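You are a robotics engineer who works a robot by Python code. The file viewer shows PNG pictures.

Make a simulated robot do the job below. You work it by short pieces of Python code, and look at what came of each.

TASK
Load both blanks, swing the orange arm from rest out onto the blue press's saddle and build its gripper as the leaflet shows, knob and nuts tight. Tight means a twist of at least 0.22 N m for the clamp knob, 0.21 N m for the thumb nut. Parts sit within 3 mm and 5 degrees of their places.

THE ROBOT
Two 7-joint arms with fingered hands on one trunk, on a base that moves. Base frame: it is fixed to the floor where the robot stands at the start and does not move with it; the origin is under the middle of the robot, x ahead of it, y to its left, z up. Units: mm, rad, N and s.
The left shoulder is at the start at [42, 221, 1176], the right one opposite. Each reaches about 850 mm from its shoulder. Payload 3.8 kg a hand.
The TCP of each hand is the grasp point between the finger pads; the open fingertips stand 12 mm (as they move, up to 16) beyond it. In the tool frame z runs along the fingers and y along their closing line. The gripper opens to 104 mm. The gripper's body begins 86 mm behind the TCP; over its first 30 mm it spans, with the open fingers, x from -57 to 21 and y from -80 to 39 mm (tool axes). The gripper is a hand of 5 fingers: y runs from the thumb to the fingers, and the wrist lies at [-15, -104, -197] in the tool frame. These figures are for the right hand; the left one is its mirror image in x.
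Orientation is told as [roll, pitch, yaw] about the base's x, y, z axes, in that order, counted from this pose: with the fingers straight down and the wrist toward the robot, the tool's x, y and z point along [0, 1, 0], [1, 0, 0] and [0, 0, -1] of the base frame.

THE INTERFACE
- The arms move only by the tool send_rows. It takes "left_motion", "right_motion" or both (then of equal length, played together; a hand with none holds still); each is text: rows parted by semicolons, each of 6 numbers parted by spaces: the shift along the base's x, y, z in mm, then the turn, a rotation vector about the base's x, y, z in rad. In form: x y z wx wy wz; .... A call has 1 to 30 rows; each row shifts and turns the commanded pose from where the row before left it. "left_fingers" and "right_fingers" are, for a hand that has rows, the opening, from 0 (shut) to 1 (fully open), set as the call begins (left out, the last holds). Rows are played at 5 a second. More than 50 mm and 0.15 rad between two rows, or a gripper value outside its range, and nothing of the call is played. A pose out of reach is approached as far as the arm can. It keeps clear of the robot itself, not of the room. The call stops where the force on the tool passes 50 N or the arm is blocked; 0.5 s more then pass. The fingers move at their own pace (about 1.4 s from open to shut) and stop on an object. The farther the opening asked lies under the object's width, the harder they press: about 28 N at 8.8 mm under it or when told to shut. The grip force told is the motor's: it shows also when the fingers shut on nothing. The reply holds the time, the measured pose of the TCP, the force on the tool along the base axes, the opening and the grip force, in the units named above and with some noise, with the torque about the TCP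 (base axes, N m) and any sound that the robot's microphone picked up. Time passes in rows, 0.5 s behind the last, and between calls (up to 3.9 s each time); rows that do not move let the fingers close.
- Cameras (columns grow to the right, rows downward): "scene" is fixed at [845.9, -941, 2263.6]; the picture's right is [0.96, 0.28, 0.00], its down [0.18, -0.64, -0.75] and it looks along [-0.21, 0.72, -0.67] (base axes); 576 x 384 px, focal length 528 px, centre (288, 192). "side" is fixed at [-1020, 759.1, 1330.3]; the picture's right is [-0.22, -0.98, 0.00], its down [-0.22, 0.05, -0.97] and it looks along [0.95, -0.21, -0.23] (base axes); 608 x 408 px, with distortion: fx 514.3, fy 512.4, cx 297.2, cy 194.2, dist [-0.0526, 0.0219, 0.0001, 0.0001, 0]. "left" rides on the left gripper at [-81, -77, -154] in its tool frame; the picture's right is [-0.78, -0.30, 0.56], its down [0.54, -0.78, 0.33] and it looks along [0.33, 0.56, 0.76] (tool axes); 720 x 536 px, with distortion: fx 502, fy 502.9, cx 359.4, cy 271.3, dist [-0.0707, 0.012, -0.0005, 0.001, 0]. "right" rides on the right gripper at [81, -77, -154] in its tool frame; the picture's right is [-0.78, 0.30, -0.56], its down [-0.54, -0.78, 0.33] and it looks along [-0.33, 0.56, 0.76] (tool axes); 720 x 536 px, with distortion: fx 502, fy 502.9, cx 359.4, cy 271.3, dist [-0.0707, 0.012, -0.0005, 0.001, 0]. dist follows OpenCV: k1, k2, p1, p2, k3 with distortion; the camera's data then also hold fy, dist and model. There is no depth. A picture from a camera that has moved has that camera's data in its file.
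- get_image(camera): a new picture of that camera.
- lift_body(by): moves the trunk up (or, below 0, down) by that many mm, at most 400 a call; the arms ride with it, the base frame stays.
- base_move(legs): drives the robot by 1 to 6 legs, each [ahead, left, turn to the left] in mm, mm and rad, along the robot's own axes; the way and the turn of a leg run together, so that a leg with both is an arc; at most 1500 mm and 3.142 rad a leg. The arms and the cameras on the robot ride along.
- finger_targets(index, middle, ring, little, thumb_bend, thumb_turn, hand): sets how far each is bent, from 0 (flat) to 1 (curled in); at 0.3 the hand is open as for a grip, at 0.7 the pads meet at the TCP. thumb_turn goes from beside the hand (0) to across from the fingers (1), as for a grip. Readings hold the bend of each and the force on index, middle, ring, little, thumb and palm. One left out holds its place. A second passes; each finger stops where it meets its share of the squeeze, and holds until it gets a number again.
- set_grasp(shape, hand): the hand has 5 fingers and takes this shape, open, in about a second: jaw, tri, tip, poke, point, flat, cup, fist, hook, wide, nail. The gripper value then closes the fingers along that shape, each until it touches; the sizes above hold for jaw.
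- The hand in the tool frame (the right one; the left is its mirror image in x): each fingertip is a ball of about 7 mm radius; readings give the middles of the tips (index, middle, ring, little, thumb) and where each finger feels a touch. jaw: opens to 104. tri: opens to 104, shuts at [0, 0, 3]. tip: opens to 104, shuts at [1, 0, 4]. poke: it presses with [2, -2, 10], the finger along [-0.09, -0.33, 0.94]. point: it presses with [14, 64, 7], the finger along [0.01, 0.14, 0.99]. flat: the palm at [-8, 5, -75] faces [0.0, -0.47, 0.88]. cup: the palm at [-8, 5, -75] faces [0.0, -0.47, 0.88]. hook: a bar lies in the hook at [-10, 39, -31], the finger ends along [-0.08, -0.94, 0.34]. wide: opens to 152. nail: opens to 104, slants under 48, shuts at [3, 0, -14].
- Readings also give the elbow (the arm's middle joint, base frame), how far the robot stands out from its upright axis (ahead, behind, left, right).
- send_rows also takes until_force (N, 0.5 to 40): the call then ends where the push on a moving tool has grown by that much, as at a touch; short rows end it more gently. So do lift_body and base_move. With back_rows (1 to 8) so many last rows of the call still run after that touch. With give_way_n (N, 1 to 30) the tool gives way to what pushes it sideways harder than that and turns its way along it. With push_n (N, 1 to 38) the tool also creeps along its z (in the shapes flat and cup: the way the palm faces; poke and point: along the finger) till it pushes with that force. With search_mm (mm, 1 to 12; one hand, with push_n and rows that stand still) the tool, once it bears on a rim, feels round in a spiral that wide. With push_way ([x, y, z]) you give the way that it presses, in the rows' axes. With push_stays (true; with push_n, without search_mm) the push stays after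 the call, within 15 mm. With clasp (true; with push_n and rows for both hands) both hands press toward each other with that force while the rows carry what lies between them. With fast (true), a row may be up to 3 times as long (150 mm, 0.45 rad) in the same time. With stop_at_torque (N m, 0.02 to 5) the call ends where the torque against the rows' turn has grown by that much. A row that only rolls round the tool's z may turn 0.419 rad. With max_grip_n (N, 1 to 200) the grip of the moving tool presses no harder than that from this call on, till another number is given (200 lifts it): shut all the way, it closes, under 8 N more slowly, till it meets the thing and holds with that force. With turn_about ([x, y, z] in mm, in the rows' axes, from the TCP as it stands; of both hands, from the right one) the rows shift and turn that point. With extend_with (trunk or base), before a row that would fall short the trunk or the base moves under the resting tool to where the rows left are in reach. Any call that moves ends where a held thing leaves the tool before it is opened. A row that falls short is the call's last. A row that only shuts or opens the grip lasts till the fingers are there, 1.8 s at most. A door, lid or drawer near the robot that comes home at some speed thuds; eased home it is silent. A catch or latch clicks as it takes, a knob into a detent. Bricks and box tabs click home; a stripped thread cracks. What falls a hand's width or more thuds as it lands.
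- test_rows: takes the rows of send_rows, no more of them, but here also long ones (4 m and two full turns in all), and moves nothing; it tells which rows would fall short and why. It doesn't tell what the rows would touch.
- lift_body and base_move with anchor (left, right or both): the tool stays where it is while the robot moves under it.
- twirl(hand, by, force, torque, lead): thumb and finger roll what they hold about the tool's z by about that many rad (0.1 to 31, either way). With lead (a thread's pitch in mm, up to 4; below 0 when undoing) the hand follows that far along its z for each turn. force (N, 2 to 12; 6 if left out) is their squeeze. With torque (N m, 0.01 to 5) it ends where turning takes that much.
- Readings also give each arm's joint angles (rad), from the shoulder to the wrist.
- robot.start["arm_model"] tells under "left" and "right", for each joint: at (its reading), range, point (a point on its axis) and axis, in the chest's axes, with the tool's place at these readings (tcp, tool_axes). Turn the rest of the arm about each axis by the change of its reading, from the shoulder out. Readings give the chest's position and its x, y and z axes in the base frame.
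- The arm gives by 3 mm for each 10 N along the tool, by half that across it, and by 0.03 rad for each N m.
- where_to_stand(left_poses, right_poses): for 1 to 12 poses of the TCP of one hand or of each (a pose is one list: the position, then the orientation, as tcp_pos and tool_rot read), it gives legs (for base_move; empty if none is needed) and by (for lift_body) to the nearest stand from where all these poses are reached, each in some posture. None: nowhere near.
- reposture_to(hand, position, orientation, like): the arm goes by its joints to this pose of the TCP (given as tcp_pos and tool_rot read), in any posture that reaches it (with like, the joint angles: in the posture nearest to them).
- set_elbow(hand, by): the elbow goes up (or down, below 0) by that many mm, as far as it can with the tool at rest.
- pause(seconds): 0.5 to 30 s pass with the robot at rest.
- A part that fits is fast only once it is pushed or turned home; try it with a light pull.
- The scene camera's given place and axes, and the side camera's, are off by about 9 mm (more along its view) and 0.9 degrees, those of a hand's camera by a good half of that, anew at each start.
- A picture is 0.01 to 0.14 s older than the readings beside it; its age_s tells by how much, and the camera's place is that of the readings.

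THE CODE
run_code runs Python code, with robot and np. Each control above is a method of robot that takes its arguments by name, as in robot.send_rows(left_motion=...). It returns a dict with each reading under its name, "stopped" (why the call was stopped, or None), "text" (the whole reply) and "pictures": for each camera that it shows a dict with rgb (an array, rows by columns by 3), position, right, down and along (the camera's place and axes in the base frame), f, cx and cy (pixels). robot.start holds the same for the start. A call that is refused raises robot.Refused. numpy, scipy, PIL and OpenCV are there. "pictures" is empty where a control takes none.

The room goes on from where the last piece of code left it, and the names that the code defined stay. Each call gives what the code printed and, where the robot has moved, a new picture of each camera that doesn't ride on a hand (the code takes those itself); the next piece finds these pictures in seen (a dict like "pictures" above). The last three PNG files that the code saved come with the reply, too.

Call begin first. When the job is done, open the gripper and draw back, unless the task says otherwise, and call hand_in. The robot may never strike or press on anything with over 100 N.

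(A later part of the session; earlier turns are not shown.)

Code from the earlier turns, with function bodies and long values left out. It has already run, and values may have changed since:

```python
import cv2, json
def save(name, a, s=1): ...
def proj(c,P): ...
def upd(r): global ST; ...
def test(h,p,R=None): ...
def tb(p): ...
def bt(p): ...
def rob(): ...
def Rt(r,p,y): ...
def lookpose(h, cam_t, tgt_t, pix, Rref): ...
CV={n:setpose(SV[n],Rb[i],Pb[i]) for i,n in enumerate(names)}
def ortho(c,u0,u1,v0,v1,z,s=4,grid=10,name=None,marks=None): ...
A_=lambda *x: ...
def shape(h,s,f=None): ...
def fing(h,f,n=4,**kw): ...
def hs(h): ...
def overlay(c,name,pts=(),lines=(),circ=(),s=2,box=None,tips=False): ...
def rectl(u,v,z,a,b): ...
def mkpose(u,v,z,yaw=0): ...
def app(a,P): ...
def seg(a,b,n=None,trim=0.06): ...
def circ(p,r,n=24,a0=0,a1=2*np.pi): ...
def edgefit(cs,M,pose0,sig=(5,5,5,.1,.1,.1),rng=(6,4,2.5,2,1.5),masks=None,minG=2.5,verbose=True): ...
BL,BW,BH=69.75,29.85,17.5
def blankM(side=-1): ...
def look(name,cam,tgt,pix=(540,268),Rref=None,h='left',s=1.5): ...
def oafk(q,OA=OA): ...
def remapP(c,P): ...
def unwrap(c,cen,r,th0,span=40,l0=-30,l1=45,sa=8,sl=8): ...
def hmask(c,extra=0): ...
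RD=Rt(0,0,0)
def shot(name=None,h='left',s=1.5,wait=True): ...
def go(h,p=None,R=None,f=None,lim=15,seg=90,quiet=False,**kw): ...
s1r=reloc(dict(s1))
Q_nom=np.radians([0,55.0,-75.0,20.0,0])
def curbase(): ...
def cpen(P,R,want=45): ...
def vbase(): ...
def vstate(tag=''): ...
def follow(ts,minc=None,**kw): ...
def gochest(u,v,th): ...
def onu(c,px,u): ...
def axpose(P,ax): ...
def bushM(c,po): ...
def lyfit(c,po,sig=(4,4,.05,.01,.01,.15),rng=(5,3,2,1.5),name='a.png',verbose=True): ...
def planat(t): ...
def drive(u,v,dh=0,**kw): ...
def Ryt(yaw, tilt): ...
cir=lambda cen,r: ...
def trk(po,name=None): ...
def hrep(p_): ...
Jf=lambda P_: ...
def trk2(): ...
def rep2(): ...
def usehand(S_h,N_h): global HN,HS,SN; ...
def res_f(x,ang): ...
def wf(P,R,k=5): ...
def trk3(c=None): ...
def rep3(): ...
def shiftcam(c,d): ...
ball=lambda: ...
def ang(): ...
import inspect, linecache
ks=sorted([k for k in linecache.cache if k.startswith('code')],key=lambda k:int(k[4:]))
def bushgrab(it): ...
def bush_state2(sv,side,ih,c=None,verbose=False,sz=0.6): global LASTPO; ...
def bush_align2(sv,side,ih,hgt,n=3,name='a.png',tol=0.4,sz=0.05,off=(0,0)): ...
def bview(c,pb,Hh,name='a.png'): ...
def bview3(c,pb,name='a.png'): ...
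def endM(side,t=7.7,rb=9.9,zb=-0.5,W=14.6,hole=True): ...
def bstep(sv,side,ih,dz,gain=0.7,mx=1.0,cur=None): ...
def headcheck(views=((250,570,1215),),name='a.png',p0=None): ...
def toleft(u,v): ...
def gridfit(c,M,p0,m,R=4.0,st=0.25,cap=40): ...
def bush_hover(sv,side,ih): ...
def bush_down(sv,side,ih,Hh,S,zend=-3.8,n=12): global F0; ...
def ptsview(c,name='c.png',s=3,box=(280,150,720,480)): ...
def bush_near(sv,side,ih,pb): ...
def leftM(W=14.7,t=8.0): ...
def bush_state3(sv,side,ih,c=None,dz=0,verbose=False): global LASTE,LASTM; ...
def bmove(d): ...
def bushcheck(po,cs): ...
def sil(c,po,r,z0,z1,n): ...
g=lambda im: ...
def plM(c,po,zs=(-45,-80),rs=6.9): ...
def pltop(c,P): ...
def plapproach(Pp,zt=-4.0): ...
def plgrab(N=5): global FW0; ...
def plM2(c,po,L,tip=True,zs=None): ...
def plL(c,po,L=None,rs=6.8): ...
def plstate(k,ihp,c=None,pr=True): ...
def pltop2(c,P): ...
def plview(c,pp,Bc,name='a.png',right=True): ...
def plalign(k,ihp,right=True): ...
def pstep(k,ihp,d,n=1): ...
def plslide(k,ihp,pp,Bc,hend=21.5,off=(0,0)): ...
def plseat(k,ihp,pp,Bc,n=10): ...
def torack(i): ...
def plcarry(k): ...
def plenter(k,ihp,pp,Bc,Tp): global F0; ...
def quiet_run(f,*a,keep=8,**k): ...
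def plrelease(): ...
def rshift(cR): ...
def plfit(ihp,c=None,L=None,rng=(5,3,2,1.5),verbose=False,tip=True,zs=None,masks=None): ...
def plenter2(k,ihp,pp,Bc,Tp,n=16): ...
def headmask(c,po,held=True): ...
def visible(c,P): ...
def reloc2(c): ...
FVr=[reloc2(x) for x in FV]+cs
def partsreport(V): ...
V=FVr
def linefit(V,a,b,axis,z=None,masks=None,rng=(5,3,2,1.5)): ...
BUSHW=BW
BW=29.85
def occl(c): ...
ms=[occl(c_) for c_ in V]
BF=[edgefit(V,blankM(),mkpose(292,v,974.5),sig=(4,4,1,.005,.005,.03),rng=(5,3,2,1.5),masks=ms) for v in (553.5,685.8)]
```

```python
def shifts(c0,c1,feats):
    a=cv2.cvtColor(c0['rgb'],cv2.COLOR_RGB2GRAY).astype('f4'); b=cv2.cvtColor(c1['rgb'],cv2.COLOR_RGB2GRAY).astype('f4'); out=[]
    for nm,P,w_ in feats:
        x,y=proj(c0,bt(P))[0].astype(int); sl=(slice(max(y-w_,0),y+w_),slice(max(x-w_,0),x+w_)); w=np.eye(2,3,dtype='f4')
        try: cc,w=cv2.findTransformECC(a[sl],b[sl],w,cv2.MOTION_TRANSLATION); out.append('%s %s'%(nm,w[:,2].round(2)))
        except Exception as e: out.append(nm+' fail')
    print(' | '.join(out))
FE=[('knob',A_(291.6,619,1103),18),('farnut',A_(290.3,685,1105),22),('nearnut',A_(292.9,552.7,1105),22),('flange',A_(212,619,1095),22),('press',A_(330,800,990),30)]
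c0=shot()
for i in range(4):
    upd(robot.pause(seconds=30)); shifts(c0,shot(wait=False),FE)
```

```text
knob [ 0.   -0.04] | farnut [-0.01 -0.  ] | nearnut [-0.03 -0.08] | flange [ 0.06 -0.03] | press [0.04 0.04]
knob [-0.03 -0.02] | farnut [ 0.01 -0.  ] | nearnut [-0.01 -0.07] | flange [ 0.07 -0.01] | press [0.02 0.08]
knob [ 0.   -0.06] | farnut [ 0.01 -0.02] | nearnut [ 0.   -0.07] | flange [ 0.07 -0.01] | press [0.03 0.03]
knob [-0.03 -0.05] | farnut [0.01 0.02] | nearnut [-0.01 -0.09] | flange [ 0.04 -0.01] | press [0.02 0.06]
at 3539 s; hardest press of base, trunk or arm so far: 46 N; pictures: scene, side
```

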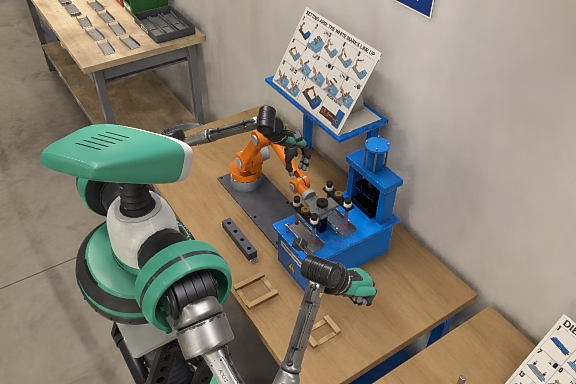

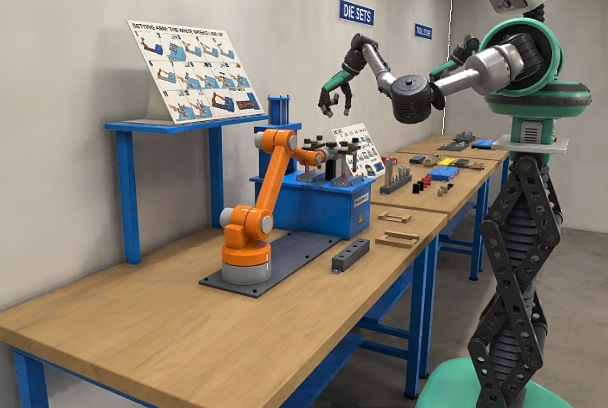

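```python
import re
cand={}
for n in ['cK0','cq0','cLow','r1','r2','r3','n1','n2','n3','cN0','s1r','cd','cv3','cT']: cand[n]=globals()[n]
for n in ['f1','f3','h2']: cand[n]=CV[n]
for n in list(cand):
    where=[k for k in ks if re.search(r"(^|[ ;,\n])%s(,\w+)*="%n,''.join(linecache.cache[k][2]))]
    c_=cand[n]; print(n,where[-2:],c_.get('hand'),tb(c_['position']).round(),proj(c_,bt(A_(292,619,1103)))[0].round())
```

```text
cK0 ['code168'] right [ 444.  453. 1165.] [160. 159.]
cq0 ['code173'] right [ 444.  453. 1165.] [160. 159.]
cLow ['code175'] right [ 470.  481. 1085.] [174. 247.]
r1 ['code178'] left [ 316.  266. 1047.] [ -60. -491.]
r2 ['code73', 'code178'] left [ 285.  260. 1041.] [-289.  -87.]
r3 ['code178'] left [ 362.  220. 1022.] [  46. -353.]
n1 ['code193', 'code202'] left [-339.  341.  991.] [-3300.  4984.]
n2 ['code193', 'code202'] left [-411.  349. 1016.] [  712. -6568.]
n3 ['code193', 'code202'] left [-332.  385. 1006.] [-4374.  7465.]
cN0 ['code195'] left [237. 260. 986.] [-1550. -4987.]
s1r ['code196'] left [ 343.  575. 1283.] [496. 422.]
cd ['code233'] None [-1268.   -97.  1330.] [331. 143.]
cv3 ['code249'] left [ 377.  328. 1292.] [191. -40.]
cT ['code284', 'code293'] right [ 290.  304. 1150.] [361. 164.]
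f1 [] left [ 254.  562. 1384.] [717. 333.]
f3 [] left [ 122.  542. 1417.] [949. 178.]
h2 [] left [ 252.  522. 1356.] [666. 247.]
at 3539 s; hardest press of base, trunk or arm so far: 46 N; pictures: none, as the robot has not moved
```

```python
def polar(c,cen,r0,r1,sa=4,sr=16):
    TH_,R_=np.meshgrid(np.radians(np.arange(360*sa)/sa),r1-np.arange(int((r1-r0)*sr))/sr)
    return remapP(c,np.array(cen)+np.stack([R_*np.cos(TH_),R_*np.sin(TH_),0*R_],-1))
def knobc(c,P,r):
    m=hmask(c,2); M=circ((0,0,0),r,48); p0=gridfit(c,M,(np.eye(3),np.array(P,float)),m,R=6,st=0.4)
    return edgefit([c],M,p0,sig=(1,1,.01,1e-4,1e-4,1e-4),rng=(1.5,1.5),masks=[m],minG=1.5,verbose=False)[1]
ims=[]
for nm,c_,P in (('s1r',s1r,(292,619.7,1103)),('V1',V[1],(291.6,619,1103)),('V0',V[0],(291.6,619,1103)),('V3',V[3],(291.6,619,1103))):
    cen=knobc(c_,P,18.6); print(nm,cen.round(1)); ims.append(g(polar(c_,cen,14,23)))
save('a.png',np.vstack(ims))
```

```text
s1r [ 291.4  619.7 1103. ]
V1 [ 291.8  618.7 1103. ]
V0 [ 291.6  618.8 1103. ]
V3 [ 291.6  618.7 1103. ]
at 3539 s; hardest press of base, trunk or arm so far: 46 N; pictures: a.png
```

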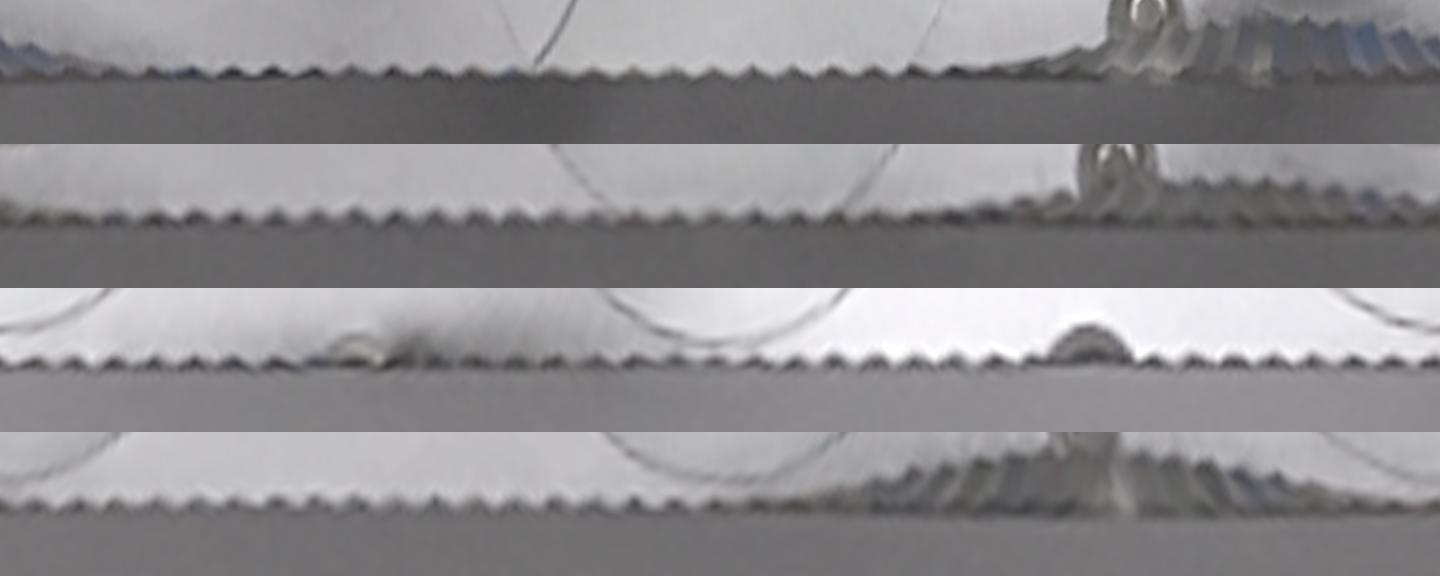

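```python
k=oafk(Q_nom)
cw2=look('mw2',(150,560,1380),k['W'],(520,260),Rt(0,0,-0.1),s=0)
p,R=lookpose('left',(-50,560,1450),k['E'],(500,230),Rt(0,0,0.2)); print(test('left',p,R).split('\n')[0][:80])
go('left',(80,560,1300),None,step=20,quiet=True)
ce2=look('me2',(-50,560,1450),k['E'],(500,230),Rt(0,0,0.2),s=0)
im=unwrap(cw2,k['W'],24.3,90,l0=-30,l1=45); im2=unwrap(ce2,k['E'],33,105,l0=-35,l1=40); save('a.png',np.hstack([im,im2]))
go('left',(100,450,1300),RD,step=25,quiet=True)
p,R=lookpose('right',(570,400,1085),(292,619,1062),(170,270),Rt(0.3,-0.8,0.3)); print(tb(p).round(),test('right',p,R).split('\n')[0][:80])
go('right',(640,480,1160),R,step=25,quiet=True); go('right',tb(p),R,step=20); cl2=shot(None,'right')
overlay(cl2,'b.png',s=4,box=(20,130,320,420));
```

```text
mw2 tcp [  82.  598. 1206.] [-0.061  0.284 -0.116]
left at [  82.8  599.4 1205.9] err 1.9 0.007 clear (165, 'wrist-orange2') elb [ -34.  264. 1303.] q [1.145, 0.744, -0.735, 1.339, 1.073, -1.625, 0.262]
every row is in reach
me2 tcp [-117.  567. 1272.] [-0.1    0.348  0.156]
left at [-118.2  565.5 1273.8] err 2.5 0.008 clear (224, 'wrist-orange2') elb [ -72.  236. 1361.] q [1.388, 0.916, -0.714, 0.927, 1.093, -1.745, 0.058]
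view angle 90.1 [(26.1, 90.56, 8.2), (5.6, 91.72, 8.2)]
view angle 88.9 [(8.4, 116.09, 6.4), (-15.8, 116.48, 6.4)]
[ 479.  565. 1059.] every row is in reach
right at [ 479.   566.6 1060.2] err 2.1 0.006 clear (191, 'wrist-box0') elb [ 655.  117. 1099.] q [0.147, 0.218, -0.024, 1.386, 2.011, -0.918, -1.461]
at 3559 s; hardest press of base, trunk or arm so far: 46 N; pictures: scene, side, a.png, b.png
```

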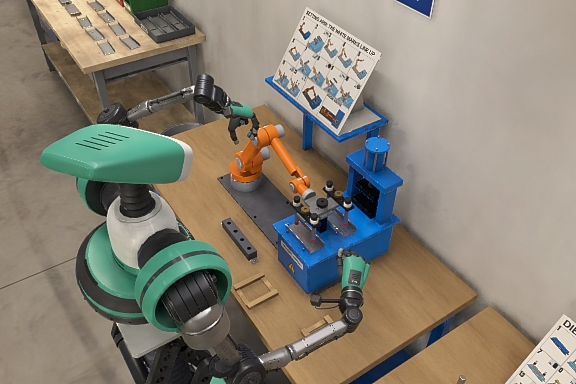

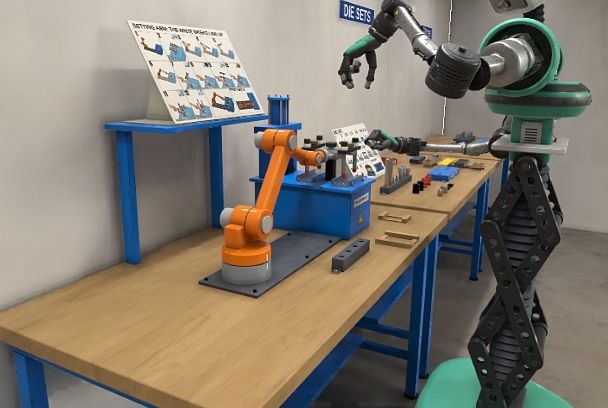

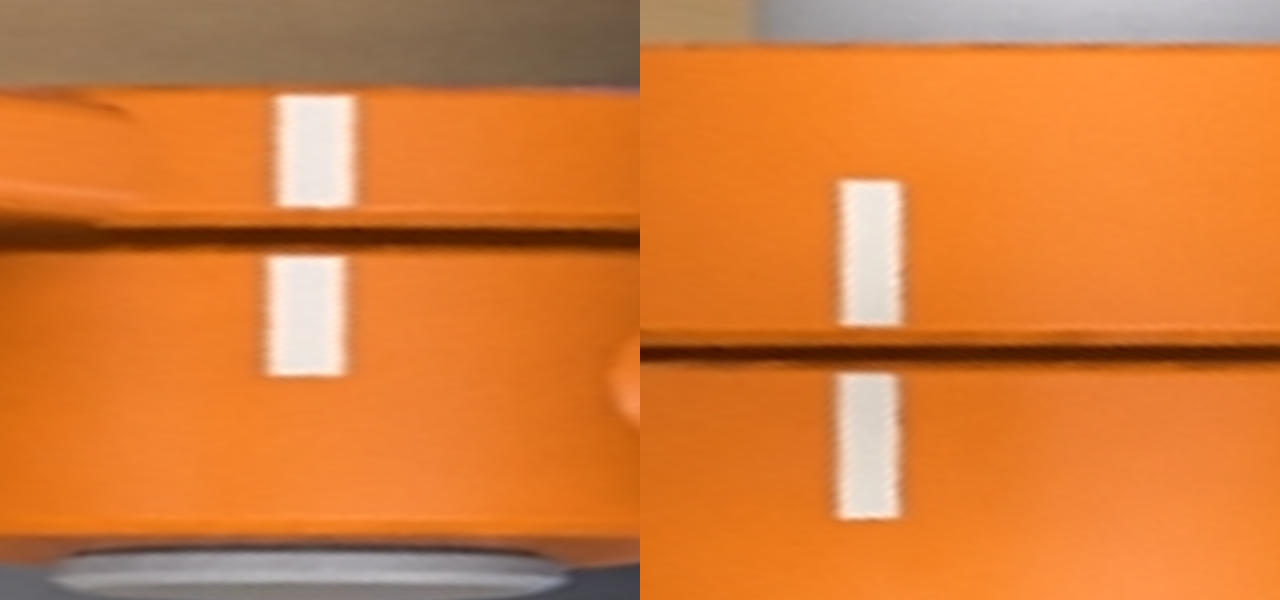

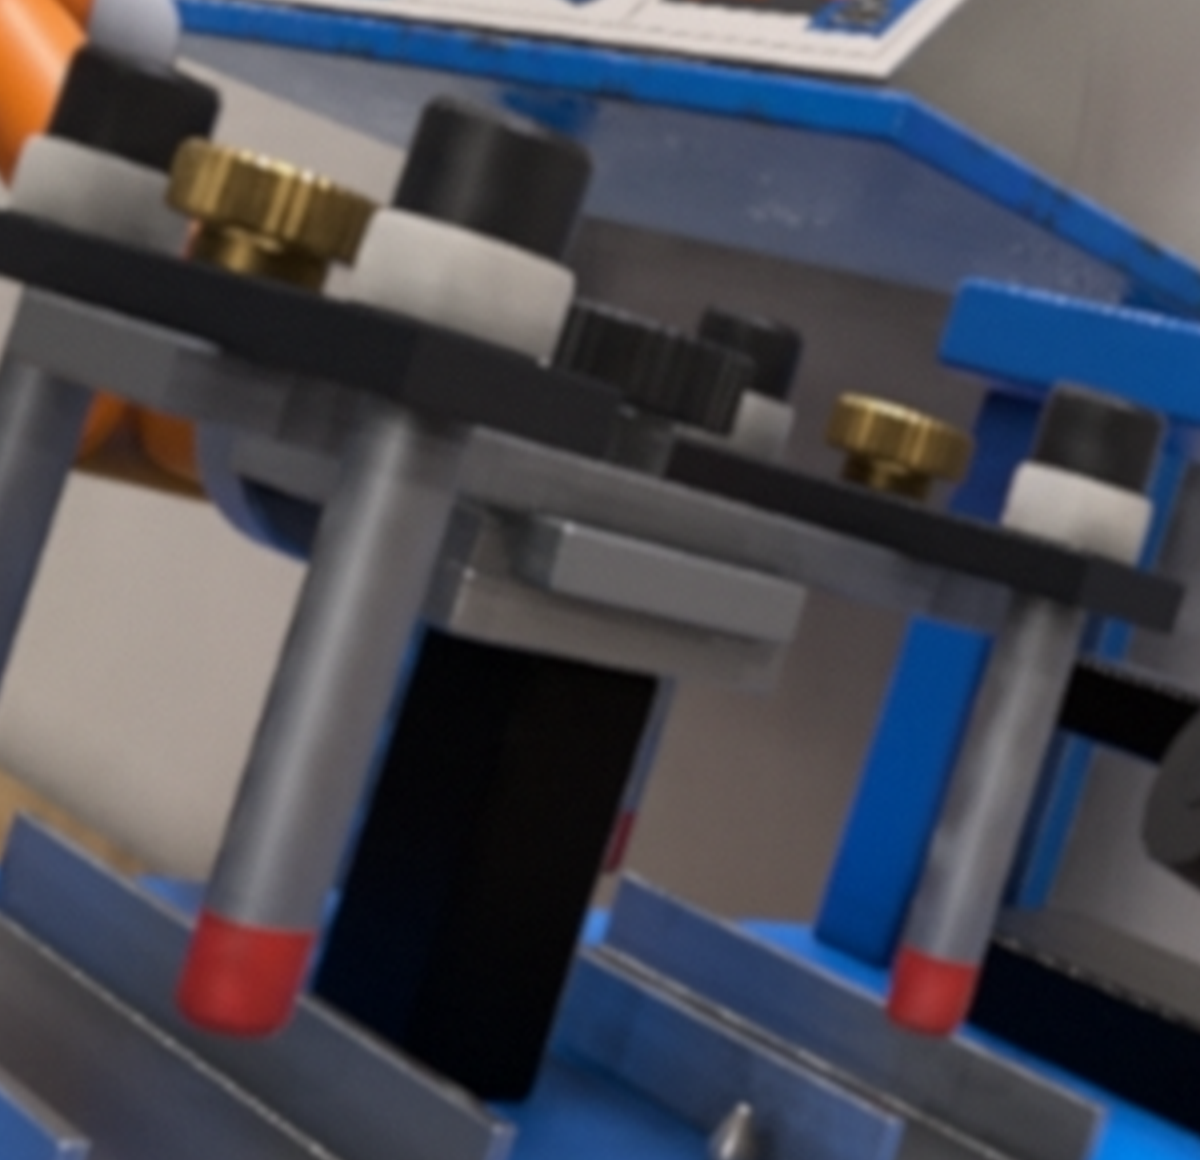

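```python
go('right',(640,480,1160),None,step=25,quiet=True); b=rob()[0]; go('right',(b[0]+330,b[1]+335,1250),RD,step=25,quiet=True)
go('left',(b[0]-240,b[1]+400,1270),RD,step=25,quiet=True)
r=drive(b[0],-150); assert not r['stopped']
shape('left','jaw'); fing('left',1.0,n=6,max_grip_n=200); shape('right','jaw'); fing('right',1.0,n=6,max_grip_n=200); hs('left'); hs('right')
upd(robot.pause(seconds=3))
sc=robot.get_image(camera='scene')['pictures']['scene']['rgb']; sd=robot.get_image(camera='side')['pictures']['side']['rgb']
save('a.png',sc[110:330,150:430],4); save('b.png',sd[90:350,150:440],4)
```

```text
drive (array([ 367.479, -145.16 ]), np.float64(-0.0003386688512243552)) None
left p [ 129.   251.7 1269.1] F [0.9 0.1 0.8] M [ 0.01 -0.    0.01] w 104.0 g 0.0 ff [0.0, 0.0, 0.0, 0.1, 0.0, 0.1] stop None
right p [ 698.4  186.6 1248.5] F [ 0.2 -0.2 -0.3] M [0.02 0.02 0.  ] w 101.4 g 0.0 ff [0.1, 0.1, 0.0, 0.0, 0.0, 0.0] stop None
at 3578 s; hardest press of base, trunk or arm so far: 46 N; pictures: scene, side, a.png, b.png
```

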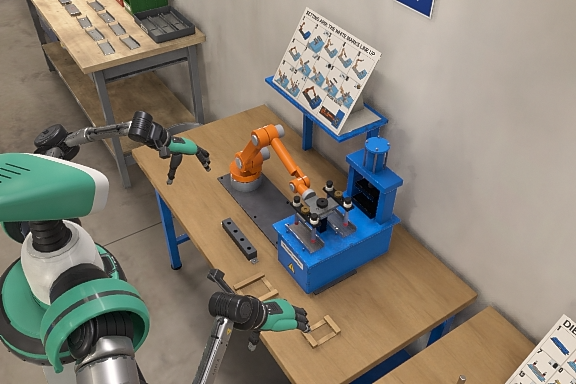

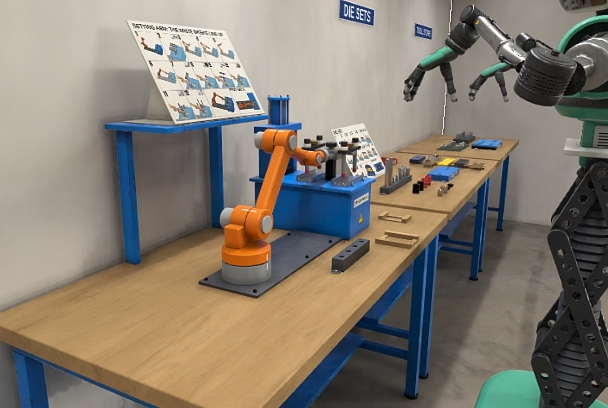

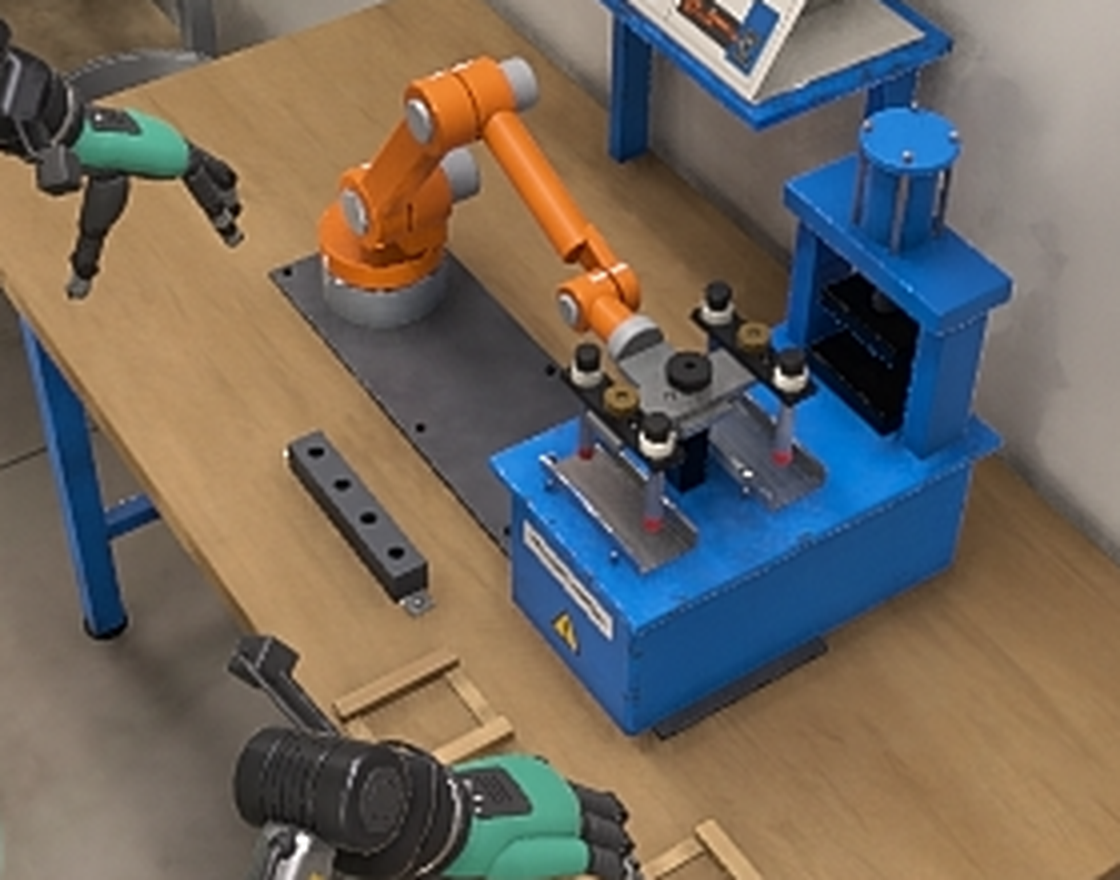

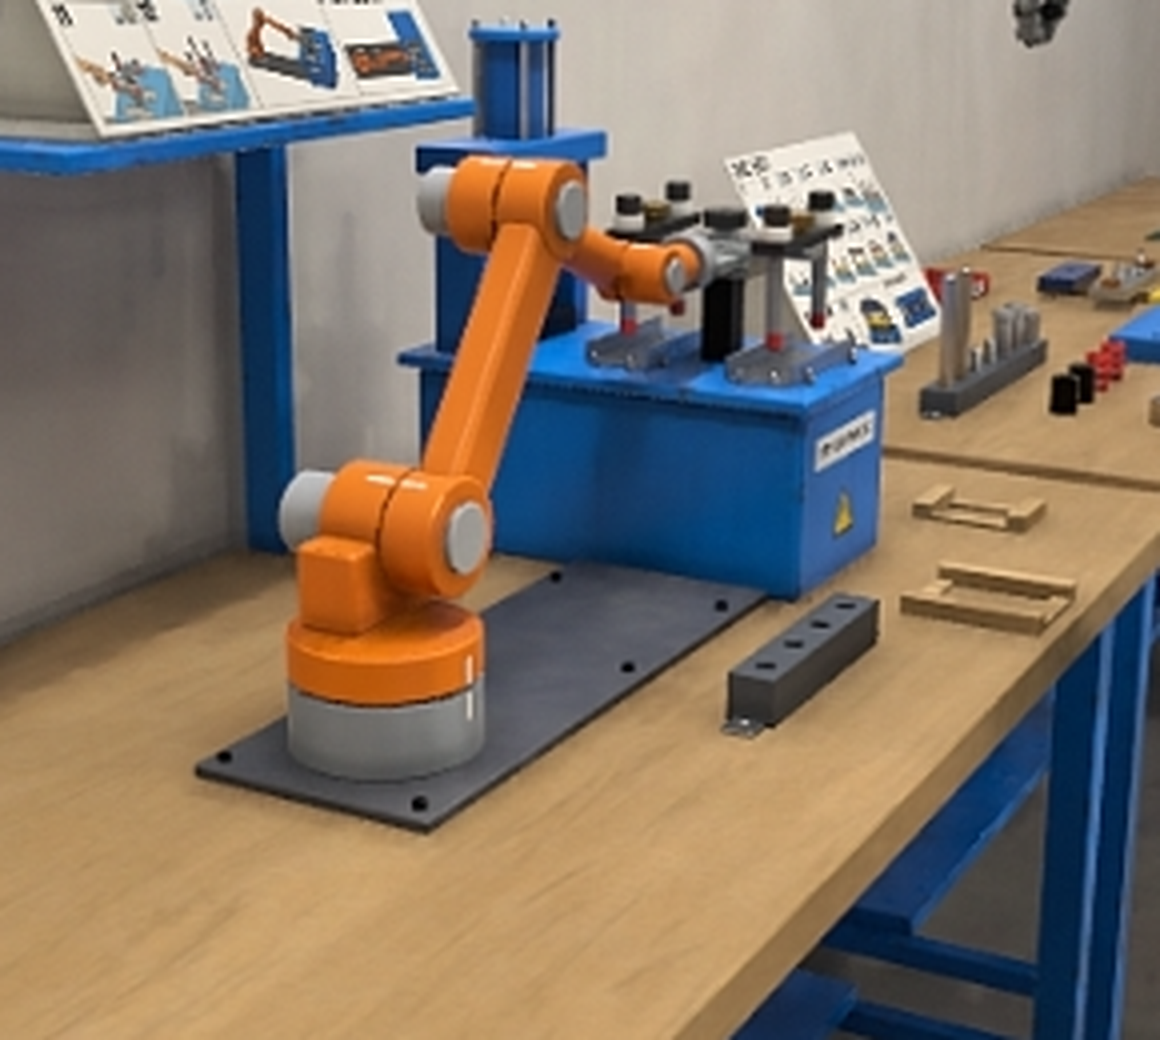

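Request:
hand_in()

```text
Handed in.
```

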